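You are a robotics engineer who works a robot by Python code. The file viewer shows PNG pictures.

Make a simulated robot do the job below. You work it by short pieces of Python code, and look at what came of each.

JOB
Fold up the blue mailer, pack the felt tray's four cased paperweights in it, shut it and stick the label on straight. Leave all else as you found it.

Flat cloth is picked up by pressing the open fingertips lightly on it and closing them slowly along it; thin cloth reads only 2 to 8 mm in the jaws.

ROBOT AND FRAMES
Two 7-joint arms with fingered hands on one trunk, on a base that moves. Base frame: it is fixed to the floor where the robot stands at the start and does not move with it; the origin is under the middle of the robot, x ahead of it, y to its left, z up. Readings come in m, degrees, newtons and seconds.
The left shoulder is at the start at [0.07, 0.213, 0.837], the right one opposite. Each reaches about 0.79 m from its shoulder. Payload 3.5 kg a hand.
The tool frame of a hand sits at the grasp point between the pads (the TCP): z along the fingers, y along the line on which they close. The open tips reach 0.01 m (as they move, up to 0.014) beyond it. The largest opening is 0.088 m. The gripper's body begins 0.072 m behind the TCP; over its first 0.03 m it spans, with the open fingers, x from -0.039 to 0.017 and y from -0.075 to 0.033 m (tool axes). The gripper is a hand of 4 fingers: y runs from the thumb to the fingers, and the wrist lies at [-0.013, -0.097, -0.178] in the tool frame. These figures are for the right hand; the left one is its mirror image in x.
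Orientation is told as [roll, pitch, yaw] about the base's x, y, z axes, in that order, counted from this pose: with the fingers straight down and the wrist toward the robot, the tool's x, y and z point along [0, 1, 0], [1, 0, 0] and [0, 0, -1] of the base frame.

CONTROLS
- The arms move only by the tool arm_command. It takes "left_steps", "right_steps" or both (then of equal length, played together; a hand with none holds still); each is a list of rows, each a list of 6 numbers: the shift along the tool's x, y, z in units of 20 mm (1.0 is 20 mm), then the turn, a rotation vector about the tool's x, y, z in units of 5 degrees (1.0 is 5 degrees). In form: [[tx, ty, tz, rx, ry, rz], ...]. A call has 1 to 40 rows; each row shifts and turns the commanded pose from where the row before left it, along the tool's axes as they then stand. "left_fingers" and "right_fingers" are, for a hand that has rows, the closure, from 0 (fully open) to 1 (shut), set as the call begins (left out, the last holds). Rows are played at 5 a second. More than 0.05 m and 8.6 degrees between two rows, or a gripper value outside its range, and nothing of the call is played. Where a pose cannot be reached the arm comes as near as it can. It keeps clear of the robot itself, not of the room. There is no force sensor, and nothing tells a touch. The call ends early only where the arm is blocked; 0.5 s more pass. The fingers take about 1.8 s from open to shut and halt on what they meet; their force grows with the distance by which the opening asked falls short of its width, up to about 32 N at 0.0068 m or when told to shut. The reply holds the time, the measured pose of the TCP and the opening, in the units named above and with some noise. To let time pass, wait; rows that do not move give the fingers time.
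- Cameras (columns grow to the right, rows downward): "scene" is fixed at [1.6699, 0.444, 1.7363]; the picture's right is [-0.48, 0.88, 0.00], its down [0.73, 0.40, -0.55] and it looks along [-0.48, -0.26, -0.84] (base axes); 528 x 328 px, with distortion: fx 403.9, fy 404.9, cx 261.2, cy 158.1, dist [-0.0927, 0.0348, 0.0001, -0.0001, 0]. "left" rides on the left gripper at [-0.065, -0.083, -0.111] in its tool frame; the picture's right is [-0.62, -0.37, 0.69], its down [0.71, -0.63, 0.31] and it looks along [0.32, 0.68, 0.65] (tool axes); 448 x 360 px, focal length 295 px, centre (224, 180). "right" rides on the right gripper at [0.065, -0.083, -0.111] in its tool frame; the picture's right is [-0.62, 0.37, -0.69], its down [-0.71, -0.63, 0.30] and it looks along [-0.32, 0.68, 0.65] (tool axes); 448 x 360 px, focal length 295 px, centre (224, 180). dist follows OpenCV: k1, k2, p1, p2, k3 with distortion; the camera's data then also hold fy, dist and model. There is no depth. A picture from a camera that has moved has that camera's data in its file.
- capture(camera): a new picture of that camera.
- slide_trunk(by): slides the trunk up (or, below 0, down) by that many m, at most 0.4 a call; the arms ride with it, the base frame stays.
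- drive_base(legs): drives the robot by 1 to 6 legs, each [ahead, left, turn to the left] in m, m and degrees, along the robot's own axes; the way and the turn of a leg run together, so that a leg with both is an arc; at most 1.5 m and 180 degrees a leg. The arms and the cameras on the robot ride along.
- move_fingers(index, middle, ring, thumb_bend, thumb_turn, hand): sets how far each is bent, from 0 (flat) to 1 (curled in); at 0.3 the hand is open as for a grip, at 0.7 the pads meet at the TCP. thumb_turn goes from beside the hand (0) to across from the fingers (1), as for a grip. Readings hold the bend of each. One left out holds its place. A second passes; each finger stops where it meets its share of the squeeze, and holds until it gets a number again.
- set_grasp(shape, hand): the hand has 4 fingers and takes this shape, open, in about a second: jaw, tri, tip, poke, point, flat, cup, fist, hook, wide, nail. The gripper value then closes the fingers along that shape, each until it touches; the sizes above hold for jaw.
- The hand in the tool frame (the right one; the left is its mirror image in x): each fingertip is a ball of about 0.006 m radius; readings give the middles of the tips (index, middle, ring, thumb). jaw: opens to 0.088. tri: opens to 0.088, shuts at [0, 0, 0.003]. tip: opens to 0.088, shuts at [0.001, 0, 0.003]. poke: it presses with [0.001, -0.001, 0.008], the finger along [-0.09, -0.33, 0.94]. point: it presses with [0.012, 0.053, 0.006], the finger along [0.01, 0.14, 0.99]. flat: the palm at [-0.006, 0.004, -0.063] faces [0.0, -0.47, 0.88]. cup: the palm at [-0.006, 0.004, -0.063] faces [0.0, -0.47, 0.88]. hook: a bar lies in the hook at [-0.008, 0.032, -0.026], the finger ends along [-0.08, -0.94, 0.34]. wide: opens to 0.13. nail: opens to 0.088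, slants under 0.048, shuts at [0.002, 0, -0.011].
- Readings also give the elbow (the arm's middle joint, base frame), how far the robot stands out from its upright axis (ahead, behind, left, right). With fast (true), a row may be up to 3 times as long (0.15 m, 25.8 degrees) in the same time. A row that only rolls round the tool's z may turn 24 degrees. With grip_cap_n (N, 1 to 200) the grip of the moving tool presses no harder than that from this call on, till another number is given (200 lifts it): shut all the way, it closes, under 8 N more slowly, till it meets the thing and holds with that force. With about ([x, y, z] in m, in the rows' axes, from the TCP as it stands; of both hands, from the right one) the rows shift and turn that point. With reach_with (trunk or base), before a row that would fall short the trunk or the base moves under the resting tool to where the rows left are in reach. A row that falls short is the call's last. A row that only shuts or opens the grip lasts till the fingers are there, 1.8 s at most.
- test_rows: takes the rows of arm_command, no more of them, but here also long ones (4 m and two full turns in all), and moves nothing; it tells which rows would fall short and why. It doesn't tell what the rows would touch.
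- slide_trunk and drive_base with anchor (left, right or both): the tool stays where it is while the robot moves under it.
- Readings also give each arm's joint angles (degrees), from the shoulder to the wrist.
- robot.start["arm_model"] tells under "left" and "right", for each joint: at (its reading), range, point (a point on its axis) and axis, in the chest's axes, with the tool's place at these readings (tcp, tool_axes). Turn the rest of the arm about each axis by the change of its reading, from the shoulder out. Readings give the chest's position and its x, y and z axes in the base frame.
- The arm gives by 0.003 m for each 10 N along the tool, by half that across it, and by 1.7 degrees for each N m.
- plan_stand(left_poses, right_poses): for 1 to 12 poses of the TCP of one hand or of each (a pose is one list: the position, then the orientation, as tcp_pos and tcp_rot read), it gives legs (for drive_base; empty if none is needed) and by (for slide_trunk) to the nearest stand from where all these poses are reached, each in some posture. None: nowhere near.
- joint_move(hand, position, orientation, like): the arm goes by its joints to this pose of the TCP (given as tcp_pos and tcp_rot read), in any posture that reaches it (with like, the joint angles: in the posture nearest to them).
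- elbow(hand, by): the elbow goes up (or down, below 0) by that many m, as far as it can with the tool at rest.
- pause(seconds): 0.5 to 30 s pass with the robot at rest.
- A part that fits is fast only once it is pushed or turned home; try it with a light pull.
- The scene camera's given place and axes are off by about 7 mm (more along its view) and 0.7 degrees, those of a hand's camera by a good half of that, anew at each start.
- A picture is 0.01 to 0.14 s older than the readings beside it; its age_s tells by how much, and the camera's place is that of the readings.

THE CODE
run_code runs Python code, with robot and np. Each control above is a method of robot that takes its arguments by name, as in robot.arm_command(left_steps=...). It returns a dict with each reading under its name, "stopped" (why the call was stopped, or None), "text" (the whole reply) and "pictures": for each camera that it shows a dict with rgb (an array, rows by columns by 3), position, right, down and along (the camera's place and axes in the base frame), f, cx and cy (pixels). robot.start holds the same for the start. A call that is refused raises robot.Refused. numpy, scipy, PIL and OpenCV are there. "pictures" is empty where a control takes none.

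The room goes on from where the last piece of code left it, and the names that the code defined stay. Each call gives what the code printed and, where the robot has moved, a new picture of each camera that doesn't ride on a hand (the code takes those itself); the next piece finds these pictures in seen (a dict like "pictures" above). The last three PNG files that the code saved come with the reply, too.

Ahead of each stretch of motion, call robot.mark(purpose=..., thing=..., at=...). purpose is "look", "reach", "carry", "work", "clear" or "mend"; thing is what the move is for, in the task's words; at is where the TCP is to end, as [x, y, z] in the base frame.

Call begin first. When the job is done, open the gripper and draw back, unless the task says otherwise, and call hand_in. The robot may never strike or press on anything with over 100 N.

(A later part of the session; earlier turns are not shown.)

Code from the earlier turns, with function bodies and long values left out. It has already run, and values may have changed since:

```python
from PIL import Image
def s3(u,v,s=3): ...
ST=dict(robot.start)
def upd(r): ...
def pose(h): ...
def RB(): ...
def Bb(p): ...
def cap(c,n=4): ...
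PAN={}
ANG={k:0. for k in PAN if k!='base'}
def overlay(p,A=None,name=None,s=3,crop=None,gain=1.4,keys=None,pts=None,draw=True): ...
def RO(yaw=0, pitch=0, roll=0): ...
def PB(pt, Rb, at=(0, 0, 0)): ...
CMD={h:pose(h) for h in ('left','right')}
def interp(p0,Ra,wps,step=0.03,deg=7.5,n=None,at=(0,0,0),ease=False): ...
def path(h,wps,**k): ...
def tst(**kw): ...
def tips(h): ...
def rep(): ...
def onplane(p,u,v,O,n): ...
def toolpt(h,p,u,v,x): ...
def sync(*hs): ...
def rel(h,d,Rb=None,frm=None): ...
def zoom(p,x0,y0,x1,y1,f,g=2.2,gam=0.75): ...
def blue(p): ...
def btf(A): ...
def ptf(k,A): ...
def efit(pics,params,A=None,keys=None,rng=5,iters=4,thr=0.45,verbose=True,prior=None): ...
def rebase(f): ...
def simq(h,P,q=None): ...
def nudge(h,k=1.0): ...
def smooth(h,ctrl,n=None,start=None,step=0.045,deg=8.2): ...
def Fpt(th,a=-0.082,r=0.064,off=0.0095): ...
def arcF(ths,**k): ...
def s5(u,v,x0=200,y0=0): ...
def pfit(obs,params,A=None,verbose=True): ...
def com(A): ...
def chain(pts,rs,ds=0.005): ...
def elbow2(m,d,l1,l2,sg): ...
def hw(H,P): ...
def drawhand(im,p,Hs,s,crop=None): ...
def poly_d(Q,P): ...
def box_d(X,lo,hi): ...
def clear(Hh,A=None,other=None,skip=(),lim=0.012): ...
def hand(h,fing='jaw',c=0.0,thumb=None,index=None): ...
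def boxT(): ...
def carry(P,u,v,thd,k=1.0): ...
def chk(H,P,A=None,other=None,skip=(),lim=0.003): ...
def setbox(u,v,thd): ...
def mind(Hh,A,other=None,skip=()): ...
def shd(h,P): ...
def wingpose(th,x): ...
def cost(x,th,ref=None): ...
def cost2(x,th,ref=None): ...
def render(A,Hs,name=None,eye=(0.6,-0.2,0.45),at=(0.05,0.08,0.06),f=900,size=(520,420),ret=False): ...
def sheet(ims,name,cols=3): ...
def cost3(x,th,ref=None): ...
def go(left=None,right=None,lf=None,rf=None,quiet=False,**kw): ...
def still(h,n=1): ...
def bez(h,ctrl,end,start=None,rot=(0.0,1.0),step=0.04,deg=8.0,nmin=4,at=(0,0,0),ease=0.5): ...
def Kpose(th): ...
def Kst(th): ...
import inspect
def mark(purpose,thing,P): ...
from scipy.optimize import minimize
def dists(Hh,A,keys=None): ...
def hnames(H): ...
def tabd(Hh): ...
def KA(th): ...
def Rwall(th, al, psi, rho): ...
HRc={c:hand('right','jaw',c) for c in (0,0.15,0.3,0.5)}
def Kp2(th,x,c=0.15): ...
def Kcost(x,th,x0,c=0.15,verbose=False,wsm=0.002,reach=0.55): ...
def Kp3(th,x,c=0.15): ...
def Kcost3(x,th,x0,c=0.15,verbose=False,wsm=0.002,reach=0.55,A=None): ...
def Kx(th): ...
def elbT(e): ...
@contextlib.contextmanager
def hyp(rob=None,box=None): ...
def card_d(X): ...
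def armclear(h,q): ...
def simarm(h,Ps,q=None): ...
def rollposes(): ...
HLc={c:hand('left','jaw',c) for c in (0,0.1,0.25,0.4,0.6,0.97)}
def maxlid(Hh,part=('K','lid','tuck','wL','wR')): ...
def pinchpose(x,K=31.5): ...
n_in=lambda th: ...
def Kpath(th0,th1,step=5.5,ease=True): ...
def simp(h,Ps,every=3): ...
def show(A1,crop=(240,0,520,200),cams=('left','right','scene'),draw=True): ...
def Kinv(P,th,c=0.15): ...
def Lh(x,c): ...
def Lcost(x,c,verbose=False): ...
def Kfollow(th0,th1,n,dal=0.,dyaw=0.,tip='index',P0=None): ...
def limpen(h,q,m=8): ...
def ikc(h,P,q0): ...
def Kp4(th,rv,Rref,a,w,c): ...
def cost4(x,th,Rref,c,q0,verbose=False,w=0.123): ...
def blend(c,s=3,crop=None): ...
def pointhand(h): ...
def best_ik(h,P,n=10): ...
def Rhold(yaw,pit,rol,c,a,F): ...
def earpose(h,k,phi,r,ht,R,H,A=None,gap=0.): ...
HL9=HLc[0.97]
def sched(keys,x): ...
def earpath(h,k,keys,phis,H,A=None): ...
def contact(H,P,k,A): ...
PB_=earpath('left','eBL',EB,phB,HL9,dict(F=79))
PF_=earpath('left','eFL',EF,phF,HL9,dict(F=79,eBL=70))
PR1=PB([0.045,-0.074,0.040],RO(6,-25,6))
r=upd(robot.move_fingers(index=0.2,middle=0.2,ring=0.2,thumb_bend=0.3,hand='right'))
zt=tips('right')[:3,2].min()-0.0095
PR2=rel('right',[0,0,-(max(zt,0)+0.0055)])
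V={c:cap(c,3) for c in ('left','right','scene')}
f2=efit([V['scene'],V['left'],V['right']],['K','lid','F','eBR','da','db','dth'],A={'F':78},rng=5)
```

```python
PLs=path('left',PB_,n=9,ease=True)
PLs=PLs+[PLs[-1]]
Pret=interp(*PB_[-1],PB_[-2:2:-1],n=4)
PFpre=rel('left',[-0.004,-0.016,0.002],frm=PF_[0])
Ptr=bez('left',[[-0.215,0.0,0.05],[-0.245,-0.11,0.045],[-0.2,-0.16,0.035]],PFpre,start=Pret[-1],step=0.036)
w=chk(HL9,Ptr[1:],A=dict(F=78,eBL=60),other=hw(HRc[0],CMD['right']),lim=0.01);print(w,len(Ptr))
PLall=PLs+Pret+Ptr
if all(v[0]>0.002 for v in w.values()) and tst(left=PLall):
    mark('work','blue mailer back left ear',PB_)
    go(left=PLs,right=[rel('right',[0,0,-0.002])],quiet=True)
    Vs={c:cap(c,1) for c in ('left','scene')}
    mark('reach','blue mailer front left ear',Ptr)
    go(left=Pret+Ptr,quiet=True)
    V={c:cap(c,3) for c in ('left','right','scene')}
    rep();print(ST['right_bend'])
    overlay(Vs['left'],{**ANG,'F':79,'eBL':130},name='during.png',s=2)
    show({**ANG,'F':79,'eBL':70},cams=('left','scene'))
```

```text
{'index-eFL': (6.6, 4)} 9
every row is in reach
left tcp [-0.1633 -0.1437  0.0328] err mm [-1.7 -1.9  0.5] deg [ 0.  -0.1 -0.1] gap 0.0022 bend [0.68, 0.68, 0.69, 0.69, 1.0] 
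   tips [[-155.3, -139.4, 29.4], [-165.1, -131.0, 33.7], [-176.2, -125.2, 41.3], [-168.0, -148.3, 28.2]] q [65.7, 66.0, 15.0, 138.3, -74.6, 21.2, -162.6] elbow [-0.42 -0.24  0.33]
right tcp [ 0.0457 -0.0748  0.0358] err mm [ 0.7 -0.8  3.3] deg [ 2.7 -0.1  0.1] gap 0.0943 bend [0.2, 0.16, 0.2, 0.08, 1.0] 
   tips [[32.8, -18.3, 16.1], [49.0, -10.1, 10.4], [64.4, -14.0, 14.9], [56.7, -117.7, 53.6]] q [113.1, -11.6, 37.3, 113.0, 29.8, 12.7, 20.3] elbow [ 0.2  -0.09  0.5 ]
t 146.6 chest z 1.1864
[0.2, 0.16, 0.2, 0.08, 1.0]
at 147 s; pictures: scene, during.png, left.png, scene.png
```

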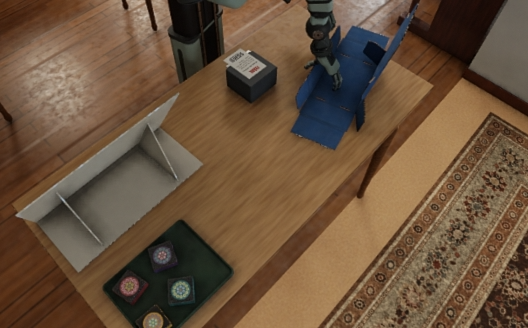

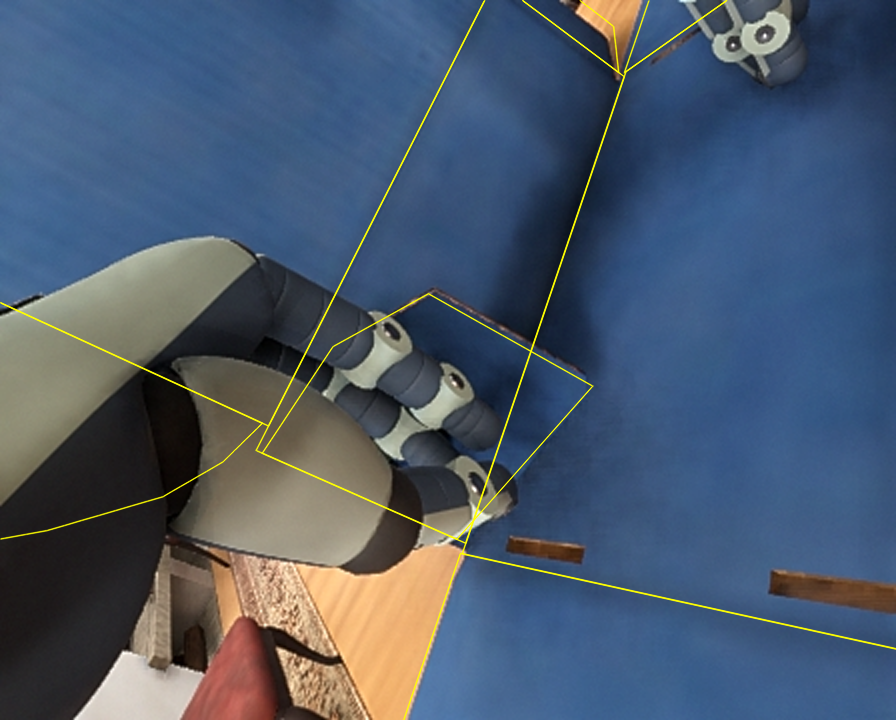

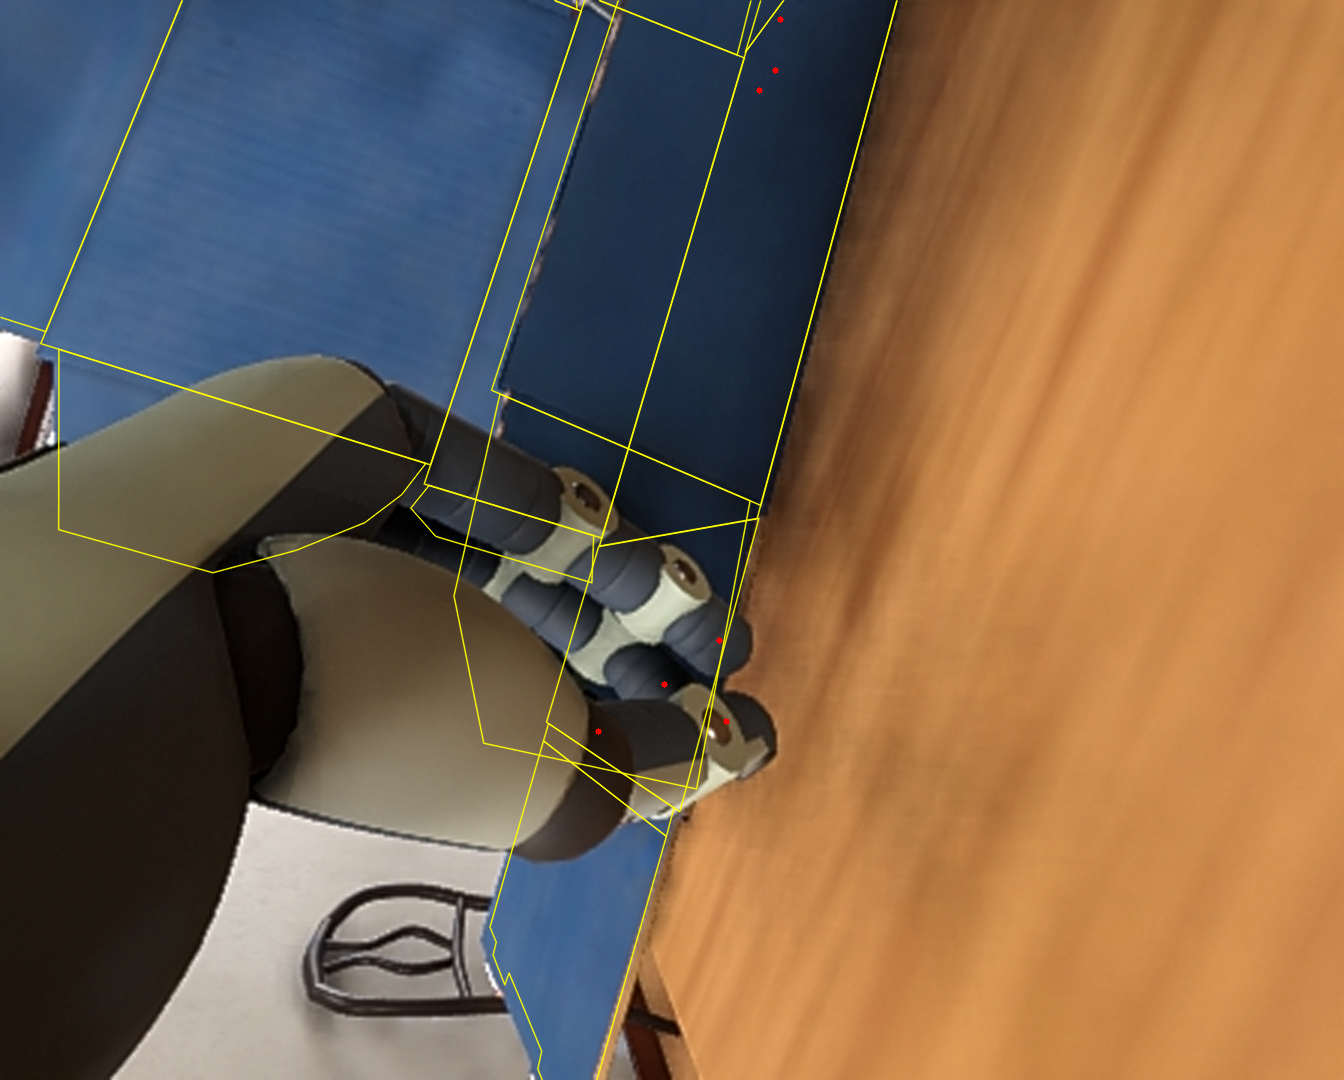

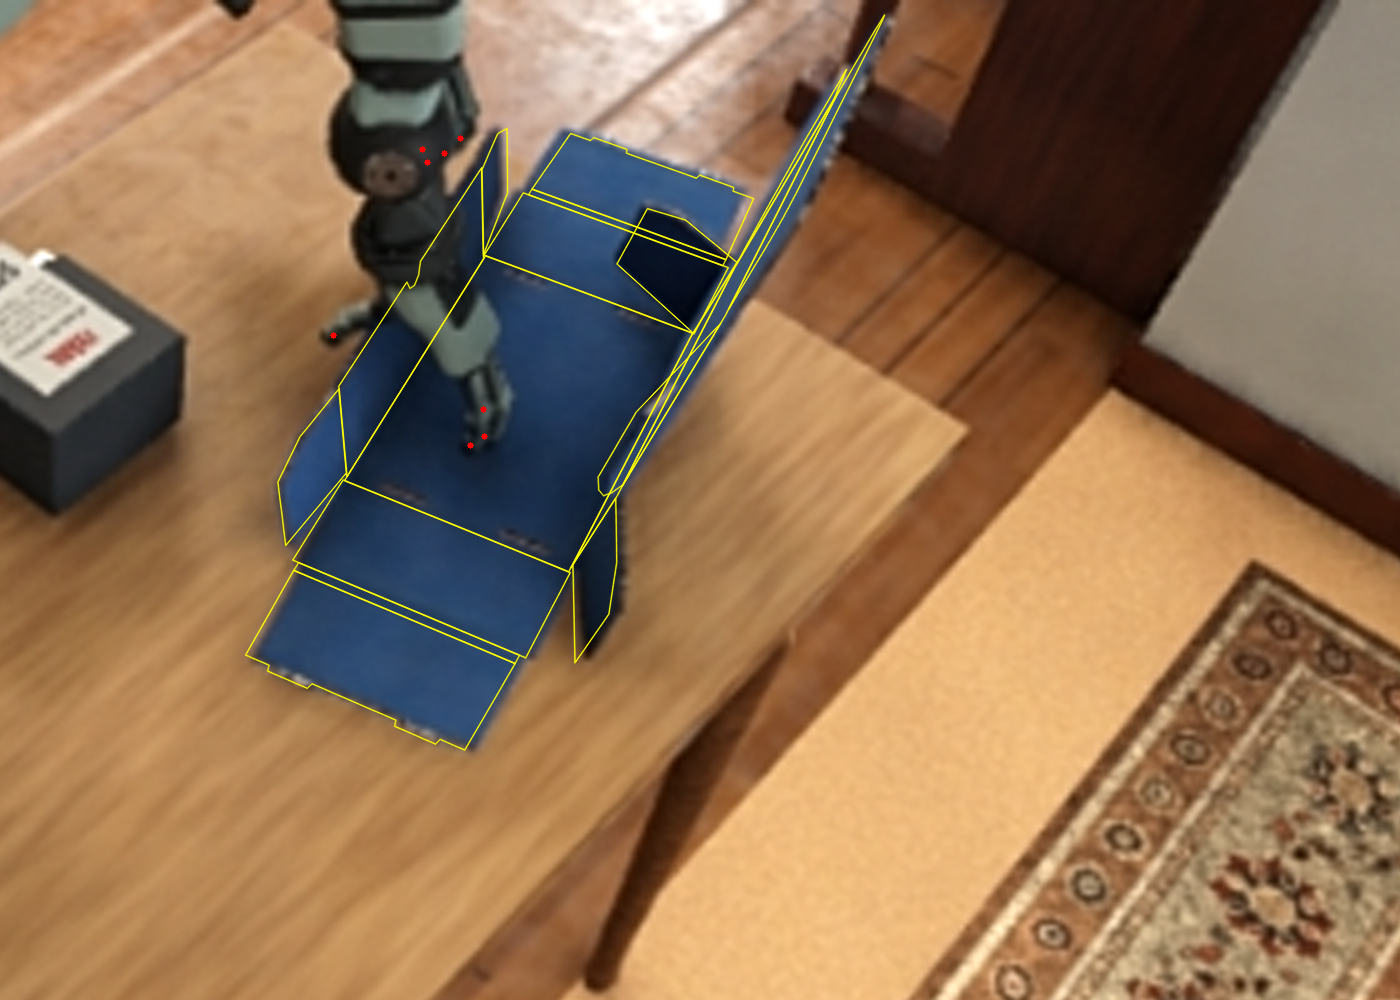

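```python
ANG.update(F=79,eBL=70)
PLs=path('left',PF_,n=10,ease=True);PLs=PLs+[PLs[-1]]
Pret=interp(*PF_[-1],PF_[-2:3:-1],n=4)
Pa0=PB([-0.30,-0.035,0.035],RO(-68,48,0),(0,-0.046,0.004))
Ptr=bez('left',[[-0.21,-0.045,0.06]],Pa0,start=Pret[-1],step=0.036)
simp('left',PLs+Pret+Ptr,4)
print(chk(HL9,Ptr[:2],A=dict(eFL=80),lim=0.01),chk(HLc[0.4],Ptr[2:],A=dict(eFL=80),lim=0.01),Bb(Pa0[0]))
if tst(left=PLs+Pret+Ptr):
    mark('work','blue mailer front left ear',PF_)
    go(left=PLs,quiet=True)
    Vs={c:cap(c,1) for c in ('left',)}
    mark('reach','blue mailer left side wall',Ptr)
    go(left=Pret,quiet=True)
    go(left=Ptr,lf=0.15,quiet=True)
    V={c:cap(c,3) for c in ('left','right','scene')}
    rep()
    overlay(Vs['left'],{**ANG,'eFL':150},name='during.png',s=2)
    show({**ANG,'eFL':80},cams=('left','scene'))
```

```text
0 0.0 [  73.   65.   14.  135.  -69.   23. -156.] card 0.61 [-0.16  0.04  0.34]
4 0.0 [ 103.   61.    4.  116.  -41.   -8. -125.] card 0.61 [-0.16  0.08  0.42]
8 0.0 [ 106.   41.    9.  106.  -30.  -24. -114.] card 0.61 [-0.11  0.17  0.45]
12 0.0 [ 105.   48.    8.  107.  -34.  -21. -115.] card 0.61 [-0.13  0.14  0.43]
16 0.0 [ 103.   64.    5.  104.  -44.  -27. -117.] card 0.61 [-0.16  0.06  0.41]
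20 0.0 [ 48.  65.  62.  58. -80. -59. -72.] card 0.61 [-0.15  0.03  0.3 ]
{} {} [-0.2742174  -0.02458315  0.07186118]
every row is in reach
left tcp [-0.2767 -0.0271  0.0695] err mm [-2.5 -2.6 -2.4] deg [ 0.3 -0.1  0.1] gap 0.076 bend [0.36, 0.36, 0.36, 0.35, 0.98] 
   tips [[-244.5, -20.6, 99.1], [-251.3, -7.4, 99.4], [-259.0, 4.8, 101.6], [-302.5, -36.6, 35.7]] q [49.4, 66.1, 59.8, 60.4, -79.7, -58.5, -74.5] elbow [-0.42 -0.25  0.3 ]
right tcp [ 0.0457 -0.0747  0.0355] err mm [ 0.7 -0.7  3. ] deg [ 3.  -0.   0.2] gap 0.0938 bend [0.2, 0.16, 0.2, 0.33, 1.0] 
   tips [[32.7, -18.1, 16.1], [48.9, -9.8, 10.5], [64.3, -13.7, 14.9], [64.1, -115.5, 51.2]] q [113.6, -11.5, 37.5, 113.6, 29.9, 12.9, 20.5] elbow [ 0.2  -0.09  0.5 ]
t 152.7 chest z 1.1825
at 153 s; pictures: scene, during.png, left.png, scene.png
```

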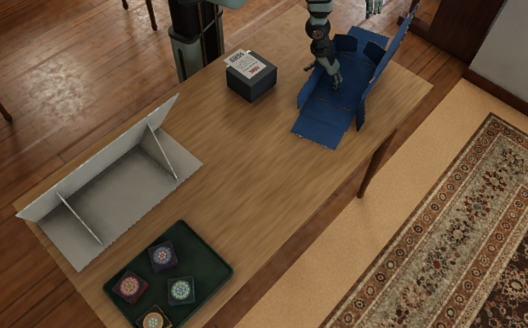

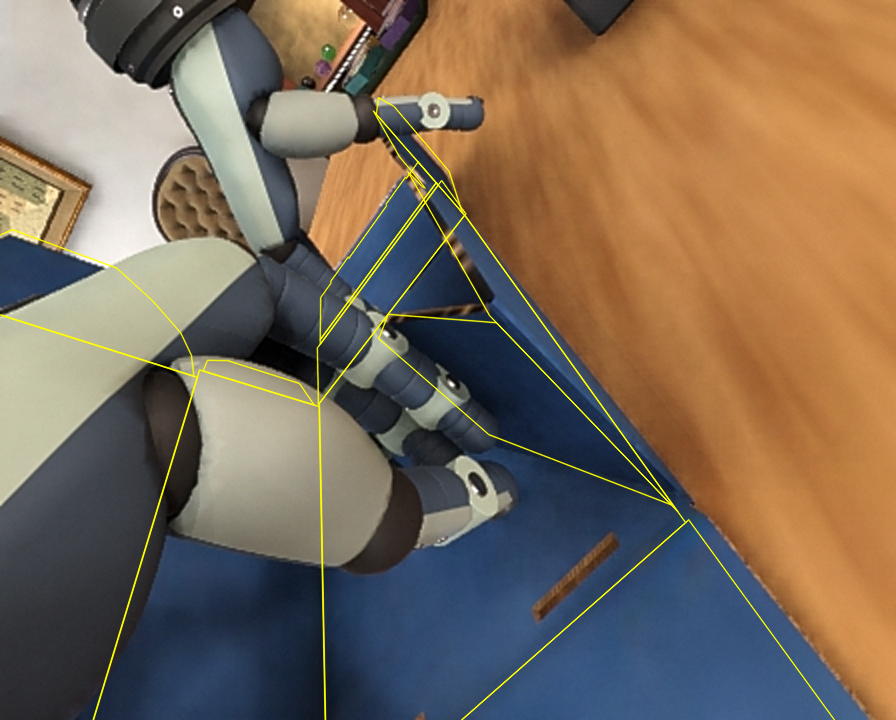

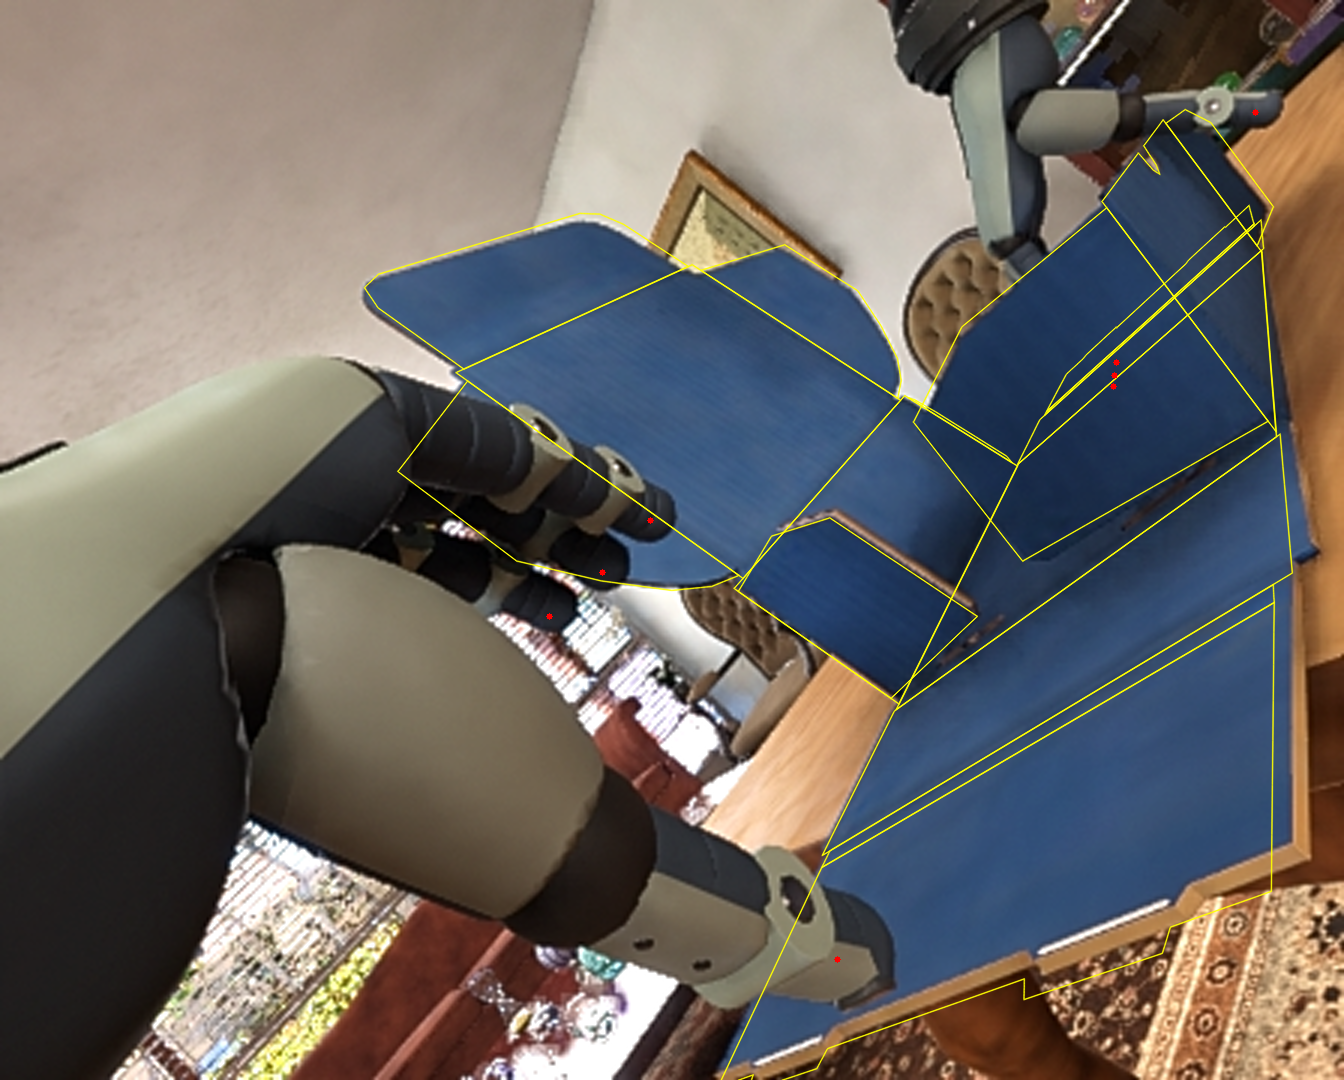

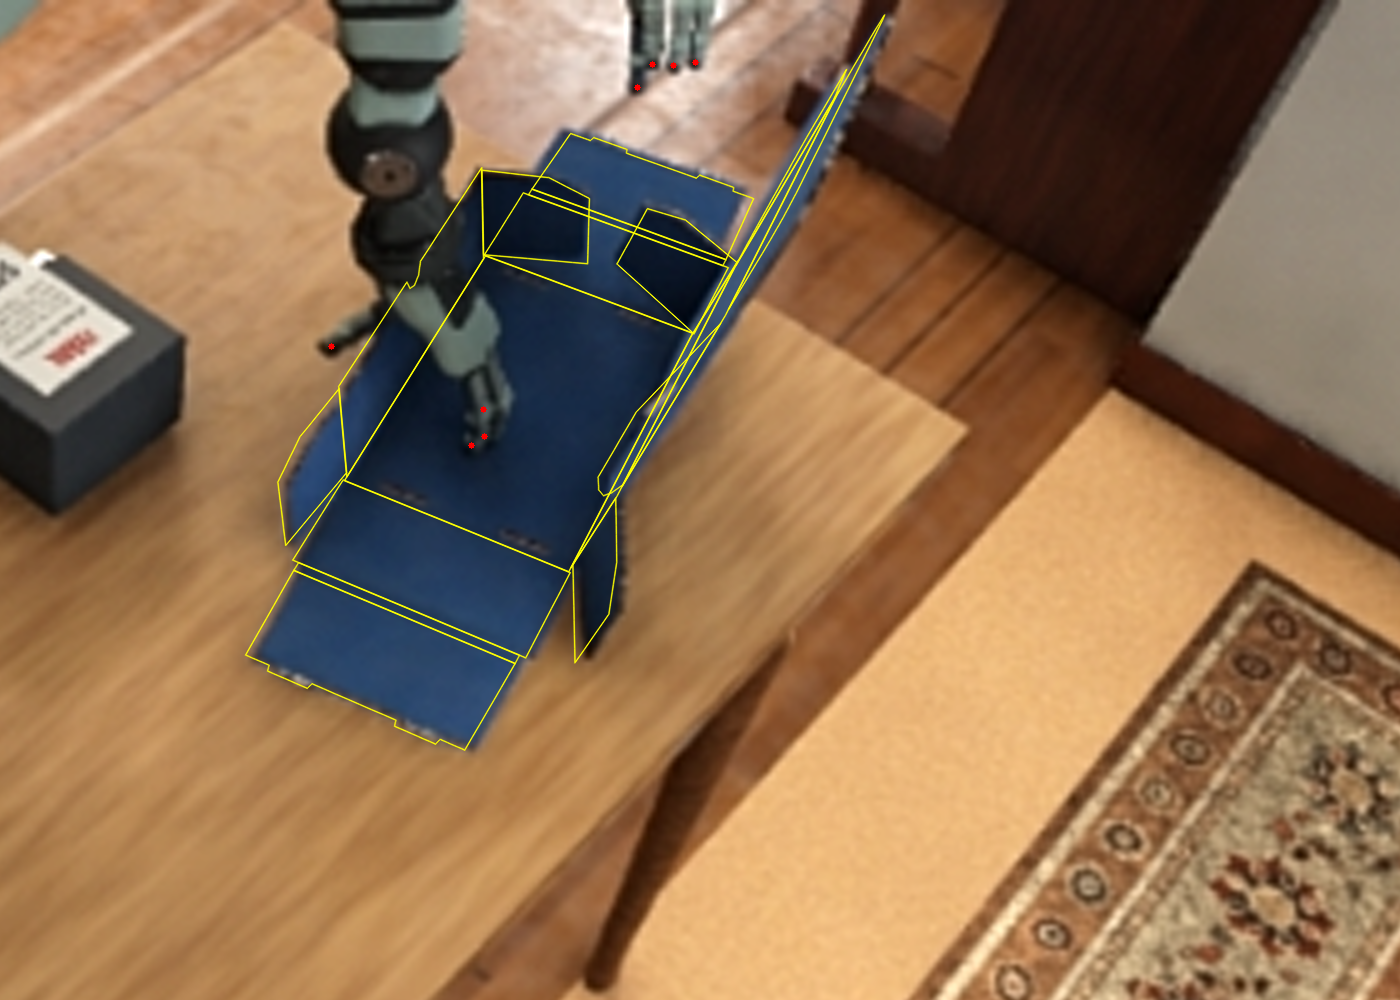

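```python
L_,R_,S_=V['left'],V['right'],V['scene']
f2=efit([S_,L_],['K','lid','F','eFL','eBL','oL','da','db','dth'],A={'F':80,'eFL':80,'eBL':70,'dth':0.8,'da':-1,'db':0.5,'oL':0},rng=3,keys=[k for k in PAN if k not in('eBR','eFR')])
f3=efit([S_],['da','db','dth'],A={'dth':0.8,'da':-1,'db':0.5},rng=3,keys=['oL','sL','iL','oR','sR','iR'])
overlay(L_,{**ANG,**f2},name='left.png',s=3)
im=np.asarray(L_['rgb']).astype(np.uint8)[150:360,230:448]
Image.fromarray(im).resize((218*6,210*6),Image.BICUBIC).save('zoom.png')
show({**ANG,**f2},cams=('right',))
```

```text
{'K': (79.9, 0.3), 'lid': (0.1, 0.4), 'F': (82.1, 0.4), 'eFL': (72.1, 4.9), 'eBL': (67.3, 0.3), 'oL': (1.7, 0.2), 'da': (2.6, 0.4), 'db': (0.6, 0.3), 'dth': (1.1, 0.1)} n [174, 134] med 0.34
{'da': (-2.5, 0.7), 'db': (-0.8, 0.5), 'dth': (1.3, 0.1)} n [78] med 0.25
at 153 s; pictures: left.png, zoom.png, right.png
```

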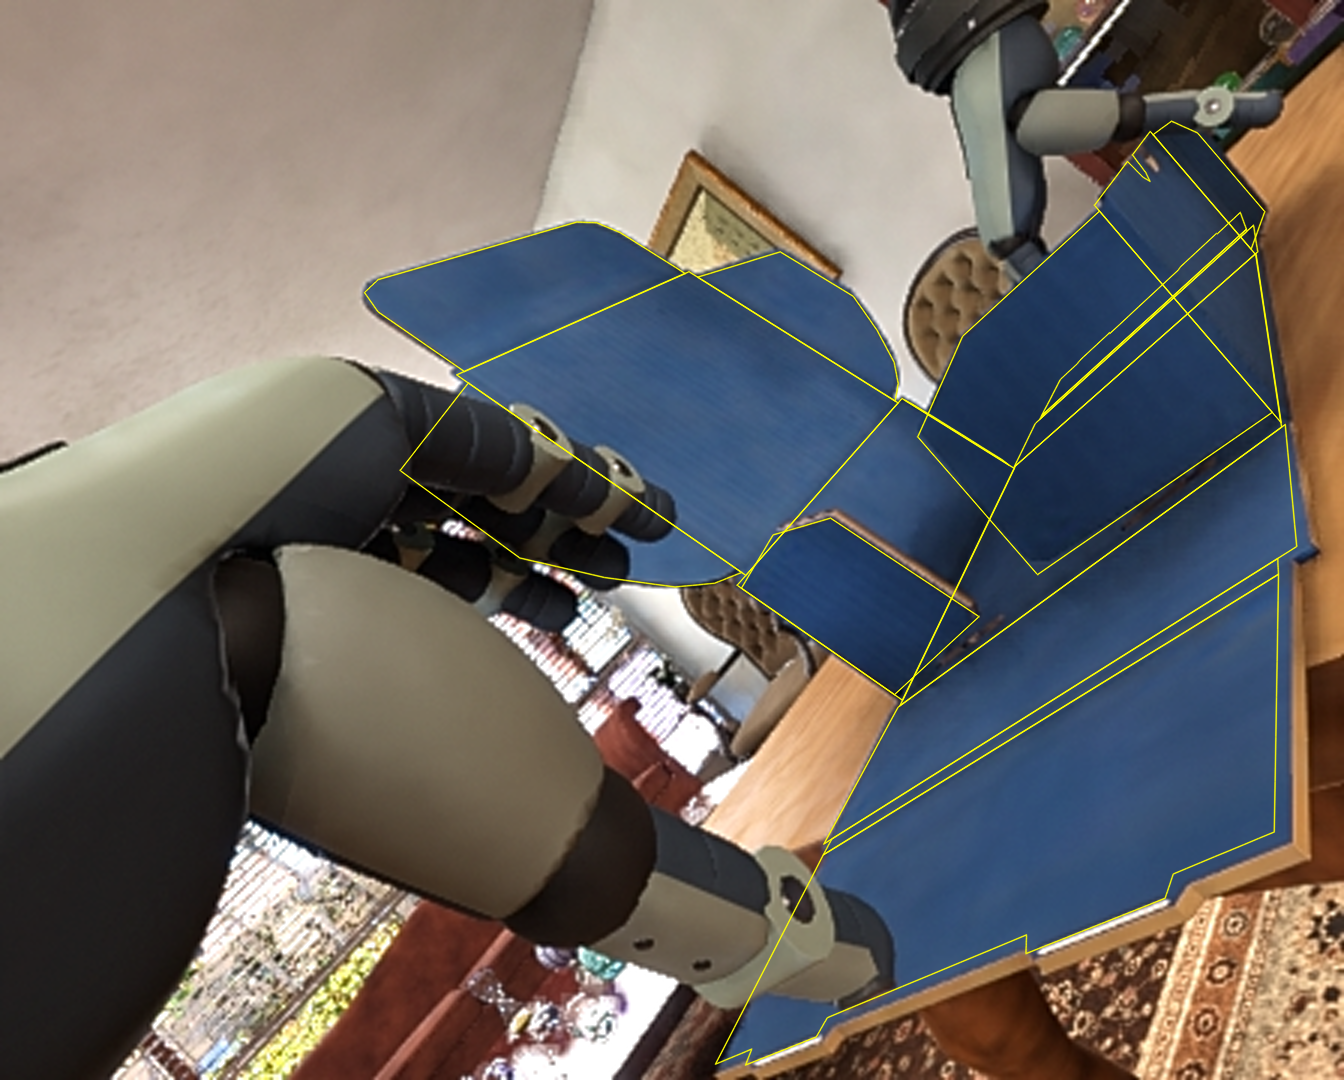

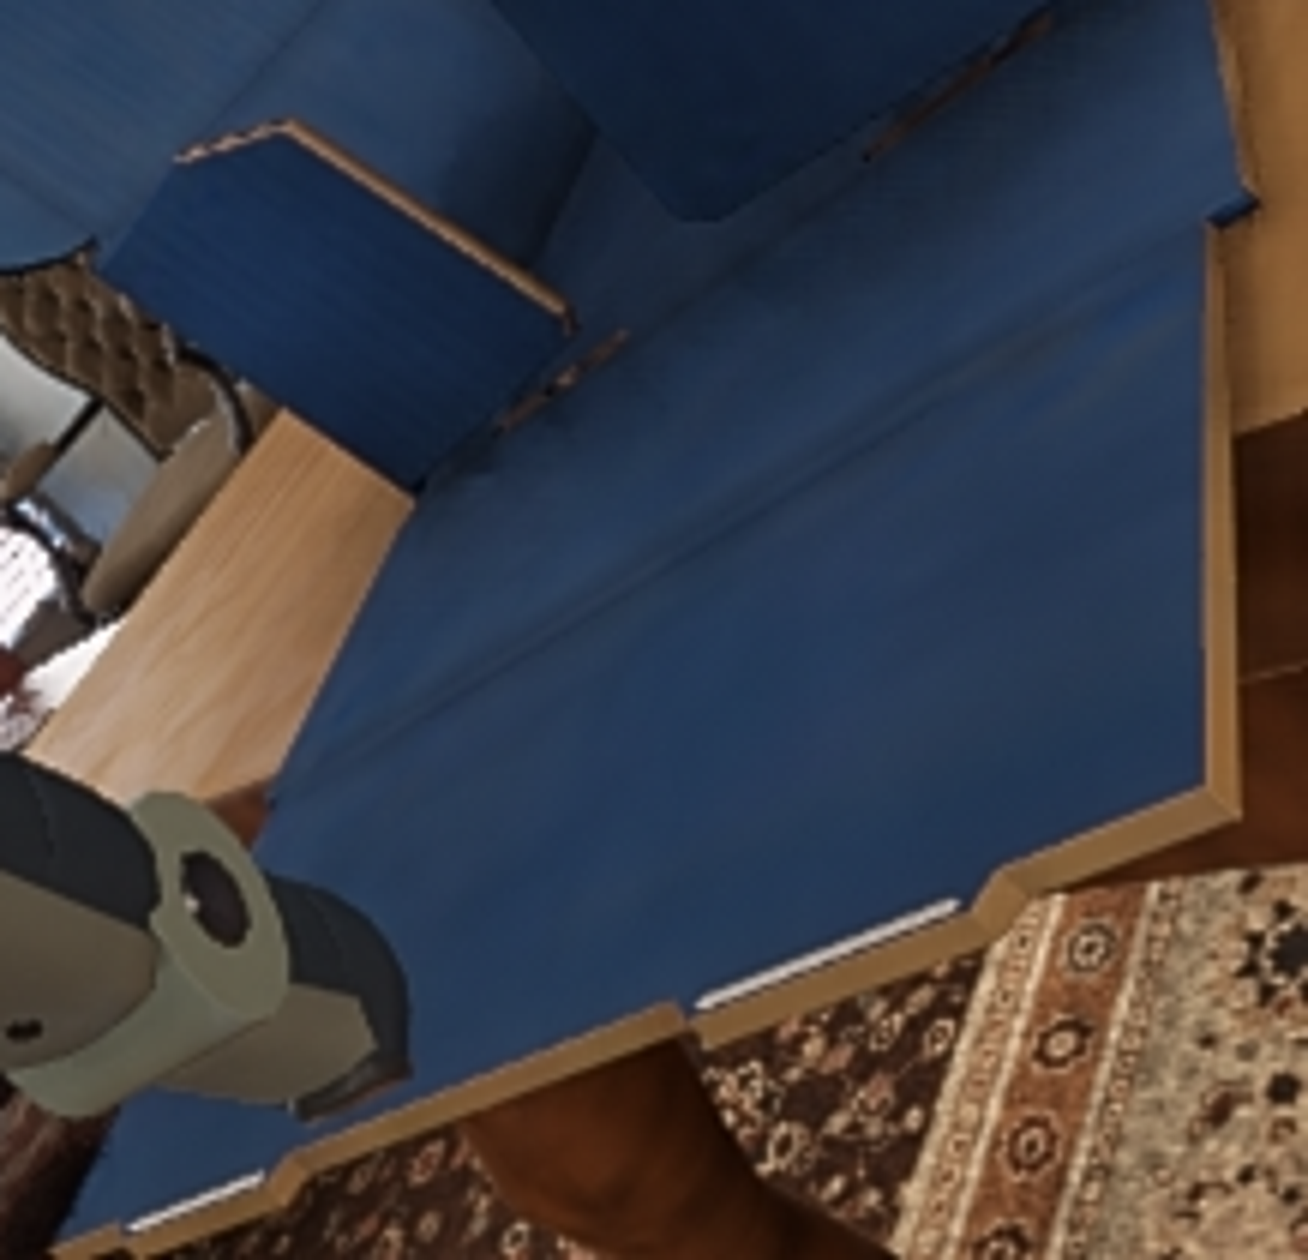

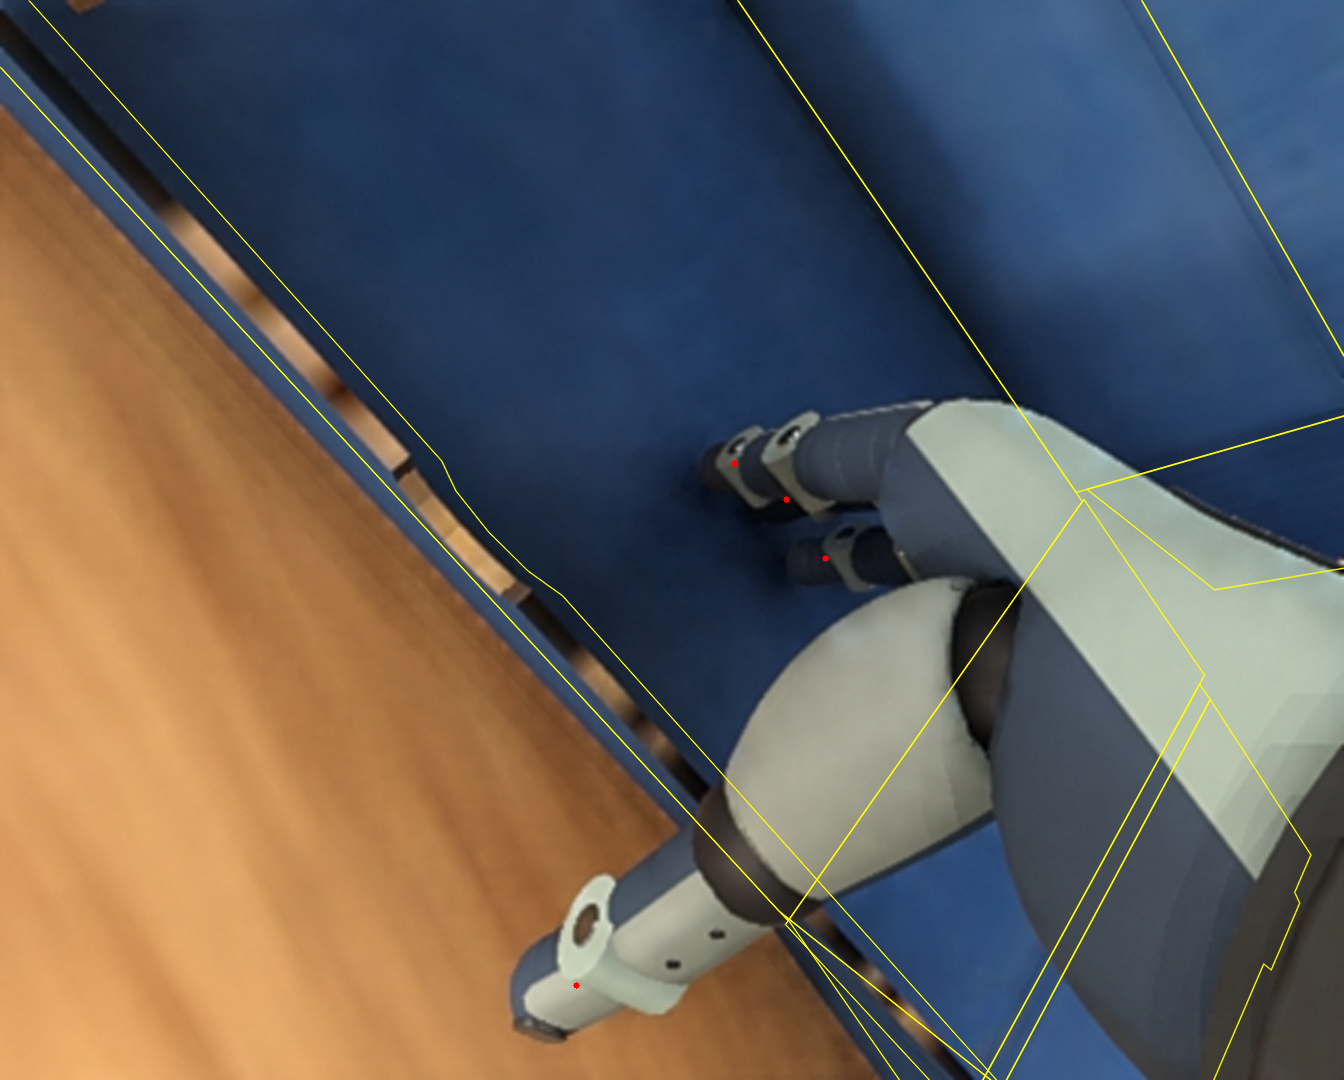

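```python
obs=[(L_,'iL',(-0.2727,-0.0705),s3(1301,852)),(L_,'sL',(-0.1935,-0.073),s3(1298,560)),(L_,'oL',(-0.1935,-0.077),s3(1316,552)),(L_,'oL',(-0.1935,0.077),s3(822,850)),(L_,'oL',(-0.1188,0.077),s3(900,708)),
(L_,'iL',(-0.2727,-0.027),s3(1031,961)),(L_,'iL',(-0.2727,-0.055),s3(1190,892)),(L_,'iL',(-0.2727,0.027),s3(838,1036)),(L_,'iL',(-0.2727,0.0705),s3(720,1074)),(L_,'K',(-0.1152,0.151),s3(738,582)),(L_,'F',(-0.1152,-0.151),s3(1103,203))]
f=pfit(obs,['da','db','dth','dz','oL','K','F'],A={'F':80,'dth':1})
f=pfit(obs,['da','db','dth','dz','K','F'],A={'F':80,'dth':1})
print(Bb(pose('left')[0])-Bb(CMD['left'][0]))
# camera pose against commanded pose
p,R=CMD['left'];print('cam in cmd tool frame',R.T@(np.array(L_['raw']['position'])-p))
```

```text
{'da': -1.0, 'db': -3.4, 'dth': 0.7, 'dz': -0.7, 'oL': 1.6, 'K': 80.8, 'F': 82.8} [-0.5, 0.3, -0.8, 0.7, -0.2, -0.7, 1.8, -0.1, 0.8, 0.3, 2.5, -2.4, 0.8, 0.7, -2.0, -0.8, -0.8, 1.2, 0.8, 0.4, -0.6, -0.7]
{'da': 1.0, 'db': -1.4, 'dth': 0.8, 'dz': 1.5, 'K': 80.4, 'F': 80.8} [-0.3, 1.8, -3.8, 0.7, -3.3, -0.7, 1.4, -1.0, -1.3, -1.3, 4.1, -1.7, 1.7, 1.9, 0.2, -0.4, 1.5, 1.5, -1.0, -0.5, -1.2, -3.5]
[-0.00249417 -0.00255901 -0.00236118]
cam in cmd tool frame [-0.06760084 -0.08563688 -0.11265278]
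at 153 s; pictures: none, as the robot has not moved
```

```python
rebase(dict(da=0,db=-0.5,dth=1.0));ANG.update(K=80,lid=0.5,F=80,eFL=76,eBL=68)
CMD['left']=(CMD['left'][0]+RB()@np.array([-0.002,-0.0024,-0.0005]),CMD['left'][1])
from PIL import ImageDraw
def chain2(th):
    # x inward (+), origin at the root crease
    P=[np.array([0,0.00125])];d=0
    for t,l in zip(th,(0.0747,0.007,0.0752)):
        d+=t;P.append(P[-1]+l*np.array([-np.cos(d),np.sin(d)]))
    return np.array(P)
def segd(X,P):
    # signed distance to the chain, + on the outer side
    best=np.full(len(X),9.);sg=np.ones(len(X))
    for i in range(3):
        d=P[i+1]-P[i];t=np.clip((X-P[i])@d/(d@d),0,1);v=X-(P[i]+t[:,None]*d);dist=np.linalg.norm(v,axis=1);cr=d[0]*v[:,1]-d[1]*v[:,0]
        m=dist<best-1e-9;best[m]=dist[m];sg[m]=np.sign(cr[m])
    return best,sg
H2={}
def hand2(c):
    c=round(c,2)
    if c not in H2:
        H=hand('right','jaw',c);H2[c]=(np.vstack([H[k][:,1:] for k in('thumb','middle','thenar')]+[H['palm'][:,1:],H['wrist'][:,1:]]),H['thumb'][-1,1:3])
    return H2[c]
def place2(x,z,p,c):
    S_,tp=hand2(c);p=np.radians(p);M=np.array([[np.cos(p),np.sin(p)],[np.sin(p),-np.cos(p)]]);return (S_[:,:2]-tp)@M.T+[x,z],S_[:,2]
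def sim2(keys,n=8,zc=0.079,phi=70,ks=(0.27,0.27,0.27),kz=3000,name='sim.png',every=None):
    keys=np.array(keys,float);tr=np.vstack([np.linspace(keys[i],keys[i+1],n*3,endpoint=False) for i in range(len(keys)-1)]+[keys[-1]])
    x=np.array([0,0,0,0.,0.]);tmax=np.zeros(3);ims=[];xe0=0.0036-0.045*np.cos(np.radians(phi))
    for i,k in enumerate(tr):
        X,r=place2(k[0]+0.1188,*k[1:])
        def E(x):
            th=x[:3];P=chain2(th);tm=np.maximum(tmax,th);e=0
            for j in range(3):
                rest=0.55*tmax[j] if tmax[j]>0.35 else 0
                e+=0.5*ks[j]*(min(th[j],tmax[j])-rest)**2+(ks[j]*(tmax[j]-rest)*(th[j]-tmax[j])+0.5*ks[j]*0.45*(th[j]-tmax[j])**2 if th[j]>tmax[j] else 0)
            d,_=segd(X,P);e+=0.5*4000*(np.maximum(r+0.00125-d,0)**2).sum()
            xe=xe0+x[3]*0.01;ze=zc-x[4]*0.01;Xe=np.array([[xe,ze-0.00125],[xe,ze-0.01],[xe,ze-0.03],[0.0036+(xe-0.0036)*1.6,0.062]])
            d,sg=segd(Xe,P);e+=0.5*8000*(np.maximum(0.0025+sg*d,0)**2).sum() if th[0]>0.5 else 0
            e+=0.5*60*(x[3]*0.01)**2+0.5*kz*(x[4]*0.01)**2
            e+=0.5*8000*max(0.0025-P[3,1],0)**2*(P[3,0]>0.0085)
            return e*100
        x=minimize(E,x,method='BFGS',options=dict(gtol=1e-3,maxiter=60)).x;tmax=np.maximum(tmax,x[:3])
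        if i%(n*3)==0:
            P=chain2(x[:3]);print(k.round(3),np.degrees(x[:3]).round(0),'ear',round((xe0+x[3]*0.01)*1e3,1),round(x[4]*10,1),'tip',(P[3]*1e3).round(1))
            im=Image.new('RGB',(440,340),'white');d=ImageDraw.Draw(im);f=lambda q:(300+q[0]*1300,290-q[1]*1300)
            for c_,r_ in zip(X,r): u,v=f(c_);d.ellipse([u-r_*1300,v-r_*1300,u+r_*1300,v+r_*1300],fill=(230,150,140))
            d.line([f(q) for q in P],fill='blue',width=3);d.line([f((0,0.001)),f((0.1,0.001))],fill='blue',width=3);d.line([f((xe0+x[3]*0.01,0.005)),f((xe0+x[3]*0.01,zc-x[4]*0.01))],fill='green',width=3);d.line([f((-0.085,-0.001)),f((0.1,-0.001))],fill='brown',width=1)
            ims.append(np.array(im))
    sheet(ims,name,cols=4)
keysL=[(-0.30,-0.012,50,0.45),(-0.256,-0.013,50,0.45),(-0.235,0.04,52,0.45),(-0.19,0.085,55,0.45),(-0.15,0.09,57,0.45),(-0.135,0.075,56,0.45),(-0.127,0.06,52,0.45),(-0.127,0.058,28,0.45),(-0.127,0.048,5,0.45),(-0.127,0.04,0,0.6),(-0.127,0.032,0,0.8),(-0.127,0.028,0,0.9)]
sim2(keysL,n=5)
```

```text
[-3.0e-01 -1.2e-02  5.0e+01  4.5e-01] [0. 0. 0.] ear -11.8 0.0 tip [-156.9    1.2]
[-2.56e-01 -1.30e-02  5.00e+01  4.50e-01] [2. 1. 1.] ear -11.8 -0.0 tip [-156.7    7.9]
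[-2.35e-01  4.00e-02  5.20e+01  4.50e-01] [-0. -0. -0.] ear -11.8 0.0 tip [-156.9    1.2]
[-0.19   0.085 55.     0.45 ] [-0. -0. -0.] ear -11.8 0.0 tip [-156.9    1.2]
[-0.15  0.09 57.    0.45] [-0. -0. -0.] ear -11.8 0.0 tip [-156.9    1.2]
[-0.135  0.075 56.     0.45 ] [-0. -0. -0.] ear -11.8 0.0 tip [-156.9    1.2]
[-0.127  0.06  52.     0.45 ] [-0. -0. -0.] ear -11.8 0.0 tip [-156.9    1.2]
[-0.127  0.058 28.     0.45 ] [-0. -0. -0.] ear -11.8 0.0 tip [-156.9    1.2]
[-0.127  0.048  5.     0.45 ] [-0. -0. -0.] ear -11.8 0.0 tip [-156.9    1.2]
[-0.127  0.04   0.     0.6  ] [-0. -0. -0.] ear -11.8 0.0 tip [-156.9    1.2]
[-0.127  0.032  0.     0.8  ] [-0. -0. -0.] ear -11.8 0.0 tip [-156.9    1.2]
[-0.127  0.028  0.     0.9  ] [-0. -0. -0.] ear -11.8 0.0 tip [-156.9    1.2]
at 153 s; pictures: sim.png
```

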